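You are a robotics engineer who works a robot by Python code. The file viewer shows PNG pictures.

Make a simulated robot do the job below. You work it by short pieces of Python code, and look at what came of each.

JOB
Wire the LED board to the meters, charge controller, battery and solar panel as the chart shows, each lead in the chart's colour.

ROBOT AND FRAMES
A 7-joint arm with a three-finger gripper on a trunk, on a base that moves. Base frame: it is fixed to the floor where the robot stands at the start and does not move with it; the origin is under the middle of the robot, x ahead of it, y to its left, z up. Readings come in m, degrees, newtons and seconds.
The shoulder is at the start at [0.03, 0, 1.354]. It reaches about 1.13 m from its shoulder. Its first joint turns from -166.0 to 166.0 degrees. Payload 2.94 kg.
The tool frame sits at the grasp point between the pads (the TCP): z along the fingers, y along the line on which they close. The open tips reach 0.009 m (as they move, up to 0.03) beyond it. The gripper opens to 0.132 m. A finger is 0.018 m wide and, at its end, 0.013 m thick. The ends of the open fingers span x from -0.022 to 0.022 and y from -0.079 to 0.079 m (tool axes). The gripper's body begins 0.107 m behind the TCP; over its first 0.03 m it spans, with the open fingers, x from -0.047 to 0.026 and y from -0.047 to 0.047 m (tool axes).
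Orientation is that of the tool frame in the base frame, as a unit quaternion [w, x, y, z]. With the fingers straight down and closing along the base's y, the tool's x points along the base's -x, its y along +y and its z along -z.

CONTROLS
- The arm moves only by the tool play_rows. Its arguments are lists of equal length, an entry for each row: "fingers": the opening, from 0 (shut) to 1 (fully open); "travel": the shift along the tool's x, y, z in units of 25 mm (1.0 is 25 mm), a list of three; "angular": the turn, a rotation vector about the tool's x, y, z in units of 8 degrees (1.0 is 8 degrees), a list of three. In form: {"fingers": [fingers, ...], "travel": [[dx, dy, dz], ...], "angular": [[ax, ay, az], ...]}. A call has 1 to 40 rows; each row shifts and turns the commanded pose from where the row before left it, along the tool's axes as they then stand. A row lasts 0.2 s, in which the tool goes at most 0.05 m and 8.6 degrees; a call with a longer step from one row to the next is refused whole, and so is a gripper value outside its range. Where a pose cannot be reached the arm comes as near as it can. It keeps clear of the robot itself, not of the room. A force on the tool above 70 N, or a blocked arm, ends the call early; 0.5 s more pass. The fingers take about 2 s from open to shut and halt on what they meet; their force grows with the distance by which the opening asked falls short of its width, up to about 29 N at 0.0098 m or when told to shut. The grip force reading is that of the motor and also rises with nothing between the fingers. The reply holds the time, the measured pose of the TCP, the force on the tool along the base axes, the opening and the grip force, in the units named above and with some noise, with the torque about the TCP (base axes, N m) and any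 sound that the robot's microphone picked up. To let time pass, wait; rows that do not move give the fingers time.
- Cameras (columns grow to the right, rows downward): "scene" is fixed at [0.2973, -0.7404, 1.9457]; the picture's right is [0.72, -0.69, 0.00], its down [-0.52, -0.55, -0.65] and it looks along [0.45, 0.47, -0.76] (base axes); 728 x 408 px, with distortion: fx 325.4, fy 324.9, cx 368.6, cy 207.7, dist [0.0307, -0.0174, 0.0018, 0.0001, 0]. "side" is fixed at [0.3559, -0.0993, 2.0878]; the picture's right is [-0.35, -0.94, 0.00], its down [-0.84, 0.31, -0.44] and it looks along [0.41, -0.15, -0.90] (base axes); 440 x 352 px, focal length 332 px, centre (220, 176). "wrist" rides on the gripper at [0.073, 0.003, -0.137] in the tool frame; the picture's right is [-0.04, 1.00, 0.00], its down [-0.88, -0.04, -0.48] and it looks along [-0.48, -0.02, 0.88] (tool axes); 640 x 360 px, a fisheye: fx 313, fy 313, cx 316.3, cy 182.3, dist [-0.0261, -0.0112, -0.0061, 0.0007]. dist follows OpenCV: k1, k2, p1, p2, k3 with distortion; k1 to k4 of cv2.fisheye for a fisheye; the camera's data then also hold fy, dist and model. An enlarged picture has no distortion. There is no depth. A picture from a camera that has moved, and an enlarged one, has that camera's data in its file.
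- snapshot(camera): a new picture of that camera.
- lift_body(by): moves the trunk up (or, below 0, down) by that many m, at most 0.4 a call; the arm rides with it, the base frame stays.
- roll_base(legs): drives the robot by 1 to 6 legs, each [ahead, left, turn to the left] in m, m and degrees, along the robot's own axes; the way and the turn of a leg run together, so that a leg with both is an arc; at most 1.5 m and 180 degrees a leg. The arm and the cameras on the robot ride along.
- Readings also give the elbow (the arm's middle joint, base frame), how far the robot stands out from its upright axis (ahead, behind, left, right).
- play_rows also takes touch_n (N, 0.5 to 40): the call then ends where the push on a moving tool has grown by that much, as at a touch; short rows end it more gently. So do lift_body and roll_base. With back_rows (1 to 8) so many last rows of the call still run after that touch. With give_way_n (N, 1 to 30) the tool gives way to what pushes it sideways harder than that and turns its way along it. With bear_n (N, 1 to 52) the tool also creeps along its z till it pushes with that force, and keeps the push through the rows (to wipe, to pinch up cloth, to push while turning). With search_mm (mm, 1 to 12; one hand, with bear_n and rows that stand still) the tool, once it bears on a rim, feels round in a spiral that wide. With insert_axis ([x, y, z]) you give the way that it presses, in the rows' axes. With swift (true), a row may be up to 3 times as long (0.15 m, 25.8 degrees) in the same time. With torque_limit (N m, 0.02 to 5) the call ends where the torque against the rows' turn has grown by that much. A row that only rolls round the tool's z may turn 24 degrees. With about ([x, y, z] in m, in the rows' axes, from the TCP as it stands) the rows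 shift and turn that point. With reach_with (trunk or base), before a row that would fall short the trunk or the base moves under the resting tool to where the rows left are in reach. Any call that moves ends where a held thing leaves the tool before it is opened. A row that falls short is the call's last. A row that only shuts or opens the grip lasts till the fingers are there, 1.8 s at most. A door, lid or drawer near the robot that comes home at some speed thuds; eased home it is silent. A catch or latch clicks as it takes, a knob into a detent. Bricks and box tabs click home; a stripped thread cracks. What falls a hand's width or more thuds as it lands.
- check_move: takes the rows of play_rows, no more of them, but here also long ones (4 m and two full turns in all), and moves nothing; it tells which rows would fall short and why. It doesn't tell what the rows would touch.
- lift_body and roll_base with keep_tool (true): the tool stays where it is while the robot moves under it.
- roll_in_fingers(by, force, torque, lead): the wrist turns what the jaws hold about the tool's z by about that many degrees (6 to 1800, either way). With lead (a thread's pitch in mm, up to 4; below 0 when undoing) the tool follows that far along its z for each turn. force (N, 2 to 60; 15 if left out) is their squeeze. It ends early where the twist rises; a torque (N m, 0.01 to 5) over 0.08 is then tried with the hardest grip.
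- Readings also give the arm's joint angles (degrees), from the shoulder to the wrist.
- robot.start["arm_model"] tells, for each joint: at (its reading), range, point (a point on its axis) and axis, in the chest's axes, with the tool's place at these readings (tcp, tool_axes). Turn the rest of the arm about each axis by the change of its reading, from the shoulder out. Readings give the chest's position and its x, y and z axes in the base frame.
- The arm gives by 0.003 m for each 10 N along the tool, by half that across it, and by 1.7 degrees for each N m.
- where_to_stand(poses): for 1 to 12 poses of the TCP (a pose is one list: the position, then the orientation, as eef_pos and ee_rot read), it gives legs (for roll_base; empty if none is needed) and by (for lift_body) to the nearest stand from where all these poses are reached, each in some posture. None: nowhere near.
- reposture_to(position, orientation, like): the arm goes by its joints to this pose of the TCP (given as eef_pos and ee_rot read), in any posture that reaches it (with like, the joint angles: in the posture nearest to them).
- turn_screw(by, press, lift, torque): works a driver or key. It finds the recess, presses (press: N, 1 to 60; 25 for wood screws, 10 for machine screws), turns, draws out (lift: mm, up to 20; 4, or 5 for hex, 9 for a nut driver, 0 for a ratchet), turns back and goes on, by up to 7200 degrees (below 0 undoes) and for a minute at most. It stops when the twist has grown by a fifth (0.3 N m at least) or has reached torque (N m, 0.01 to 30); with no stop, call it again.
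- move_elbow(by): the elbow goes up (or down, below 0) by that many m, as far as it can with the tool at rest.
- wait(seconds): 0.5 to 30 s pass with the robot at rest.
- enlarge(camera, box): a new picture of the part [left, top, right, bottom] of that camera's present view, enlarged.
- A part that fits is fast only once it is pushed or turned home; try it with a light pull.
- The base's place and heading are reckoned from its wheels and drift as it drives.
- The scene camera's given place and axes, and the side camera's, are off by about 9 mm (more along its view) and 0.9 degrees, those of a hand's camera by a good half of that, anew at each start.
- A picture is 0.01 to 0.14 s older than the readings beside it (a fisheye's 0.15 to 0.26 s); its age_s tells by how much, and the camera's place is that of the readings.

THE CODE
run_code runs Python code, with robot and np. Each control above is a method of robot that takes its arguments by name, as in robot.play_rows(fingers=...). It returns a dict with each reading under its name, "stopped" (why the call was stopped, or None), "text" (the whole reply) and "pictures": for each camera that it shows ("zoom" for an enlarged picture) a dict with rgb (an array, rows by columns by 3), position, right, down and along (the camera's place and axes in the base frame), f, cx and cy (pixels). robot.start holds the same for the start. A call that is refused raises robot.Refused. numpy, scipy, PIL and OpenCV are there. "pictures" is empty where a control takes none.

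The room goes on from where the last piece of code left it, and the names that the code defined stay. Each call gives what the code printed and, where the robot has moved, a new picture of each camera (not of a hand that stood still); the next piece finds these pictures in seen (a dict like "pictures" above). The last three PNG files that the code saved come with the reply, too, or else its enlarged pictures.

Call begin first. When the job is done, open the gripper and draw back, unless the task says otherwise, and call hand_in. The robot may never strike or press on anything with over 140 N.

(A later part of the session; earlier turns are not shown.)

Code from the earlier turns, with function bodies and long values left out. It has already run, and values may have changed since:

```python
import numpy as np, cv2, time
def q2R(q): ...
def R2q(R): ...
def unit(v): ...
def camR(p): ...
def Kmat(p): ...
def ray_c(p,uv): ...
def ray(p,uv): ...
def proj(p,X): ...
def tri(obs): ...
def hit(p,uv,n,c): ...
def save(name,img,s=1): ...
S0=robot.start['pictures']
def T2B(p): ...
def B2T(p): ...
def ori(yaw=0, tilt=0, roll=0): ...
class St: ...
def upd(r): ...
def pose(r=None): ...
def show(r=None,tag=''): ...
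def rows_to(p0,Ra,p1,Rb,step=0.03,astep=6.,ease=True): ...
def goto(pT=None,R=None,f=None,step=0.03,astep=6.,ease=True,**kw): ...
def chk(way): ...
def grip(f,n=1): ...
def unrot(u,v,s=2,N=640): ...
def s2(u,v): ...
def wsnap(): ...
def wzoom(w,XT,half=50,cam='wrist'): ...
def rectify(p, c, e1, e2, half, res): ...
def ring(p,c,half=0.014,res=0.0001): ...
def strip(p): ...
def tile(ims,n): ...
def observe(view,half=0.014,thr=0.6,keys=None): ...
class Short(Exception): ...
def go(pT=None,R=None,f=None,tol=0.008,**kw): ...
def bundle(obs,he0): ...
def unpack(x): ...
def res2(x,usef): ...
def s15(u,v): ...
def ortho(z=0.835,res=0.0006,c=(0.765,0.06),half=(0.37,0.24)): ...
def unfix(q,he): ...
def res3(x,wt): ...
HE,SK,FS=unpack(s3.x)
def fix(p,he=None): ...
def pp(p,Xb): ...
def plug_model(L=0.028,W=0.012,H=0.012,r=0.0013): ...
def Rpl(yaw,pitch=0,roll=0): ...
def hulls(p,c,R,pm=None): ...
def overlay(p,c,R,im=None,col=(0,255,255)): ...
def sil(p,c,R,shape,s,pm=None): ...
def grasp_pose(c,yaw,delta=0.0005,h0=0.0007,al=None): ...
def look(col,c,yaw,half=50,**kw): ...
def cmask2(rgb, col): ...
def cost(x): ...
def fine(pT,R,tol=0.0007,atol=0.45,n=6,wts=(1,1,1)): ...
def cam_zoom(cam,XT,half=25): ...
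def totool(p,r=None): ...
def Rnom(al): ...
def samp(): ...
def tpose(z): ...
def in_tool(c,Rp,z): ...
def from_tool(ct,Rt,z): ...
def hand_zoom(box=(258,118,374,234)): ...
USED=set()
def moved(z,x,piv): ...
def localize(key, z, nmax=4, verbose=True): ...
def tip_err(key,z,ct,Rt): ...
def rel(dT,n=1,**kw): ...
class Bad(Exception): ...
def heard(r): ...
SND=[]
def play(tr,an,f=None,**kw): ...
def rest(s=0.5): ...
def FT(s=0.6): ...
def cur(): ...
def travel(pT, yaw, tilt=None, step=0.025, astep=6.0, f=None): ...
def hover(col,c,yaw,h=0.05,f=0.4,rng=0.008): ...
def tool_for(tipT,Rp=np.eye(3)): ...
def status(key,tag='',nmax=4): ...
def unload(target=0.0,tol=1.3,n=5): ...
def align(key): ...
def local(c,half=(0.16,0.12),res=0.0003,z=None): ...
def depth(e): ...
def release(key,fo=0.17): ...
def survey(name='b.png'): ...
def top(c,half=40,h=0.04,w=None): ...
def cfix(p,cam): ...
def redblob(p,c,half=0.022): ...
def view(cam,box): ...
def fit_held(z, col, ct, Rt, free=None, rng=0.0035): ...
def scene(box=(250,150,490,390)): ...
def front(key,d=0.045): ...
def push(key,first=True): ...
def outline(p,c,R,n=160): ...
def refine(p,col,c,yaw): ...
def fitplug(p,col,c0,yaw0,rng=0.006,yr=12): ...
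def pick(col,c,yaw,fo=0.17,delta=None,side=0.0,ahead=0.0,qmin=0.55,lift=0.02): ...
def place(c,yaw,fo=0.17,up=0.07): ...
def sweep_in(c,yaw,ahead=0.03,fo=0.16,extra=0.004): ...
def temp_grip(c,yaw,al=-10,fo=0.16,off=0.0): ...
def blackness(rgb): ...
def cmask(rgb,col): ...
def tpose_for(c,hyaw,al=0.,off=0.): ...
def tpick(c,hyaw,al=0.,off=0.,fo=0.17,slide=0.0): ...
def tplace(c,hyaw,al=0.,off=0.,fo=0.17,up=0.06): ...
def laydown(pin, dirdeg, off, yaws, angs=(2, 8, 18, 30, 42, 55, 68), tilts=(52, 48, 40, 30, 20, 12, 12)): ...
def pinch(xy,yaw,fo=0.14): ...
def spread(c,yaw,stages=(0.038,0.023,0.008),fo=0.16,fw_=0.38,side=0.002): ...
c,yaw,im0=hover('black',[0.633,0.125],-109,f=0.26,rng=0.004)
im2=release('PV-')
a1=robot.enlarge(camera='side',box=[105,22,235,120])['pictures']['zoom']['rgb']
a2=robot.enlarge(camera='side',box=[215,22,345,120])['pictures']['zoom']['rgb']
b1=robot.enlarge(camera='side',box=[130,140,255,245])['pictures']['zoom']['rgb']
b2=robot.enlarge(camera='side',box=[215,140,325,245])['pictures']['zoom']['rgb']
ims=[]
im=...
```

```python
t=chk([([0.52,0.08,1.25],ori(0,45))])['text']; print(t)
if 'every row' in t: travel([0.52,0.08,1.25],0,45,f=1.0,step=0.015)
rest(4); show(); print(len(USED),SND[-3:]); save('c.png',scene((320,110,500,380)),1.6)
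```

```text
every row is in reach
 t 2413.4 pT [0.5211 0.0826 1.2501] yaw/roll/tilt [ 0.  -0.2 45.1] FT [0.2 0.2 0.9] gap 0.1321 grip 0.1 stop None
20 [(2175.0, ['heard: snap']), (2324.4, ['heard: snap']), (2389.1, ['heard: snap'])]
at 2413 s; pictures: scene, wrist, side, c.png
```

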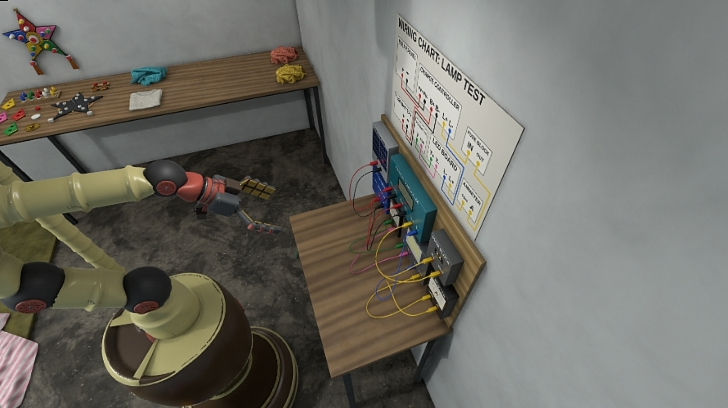

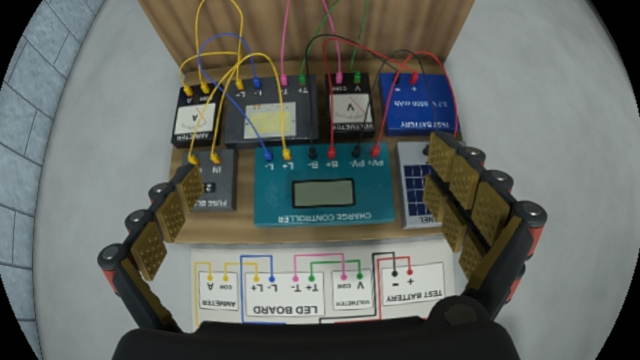

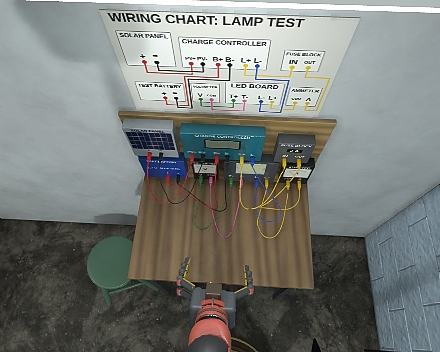

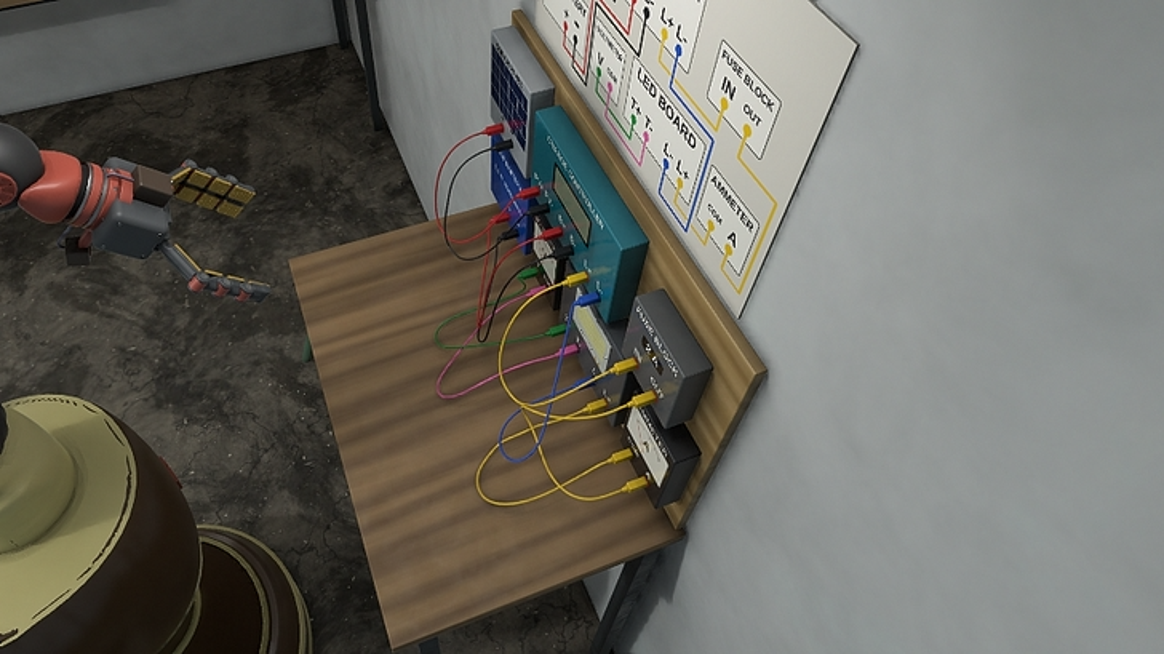

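Request:
hand_in()

```text
Handed in.
```

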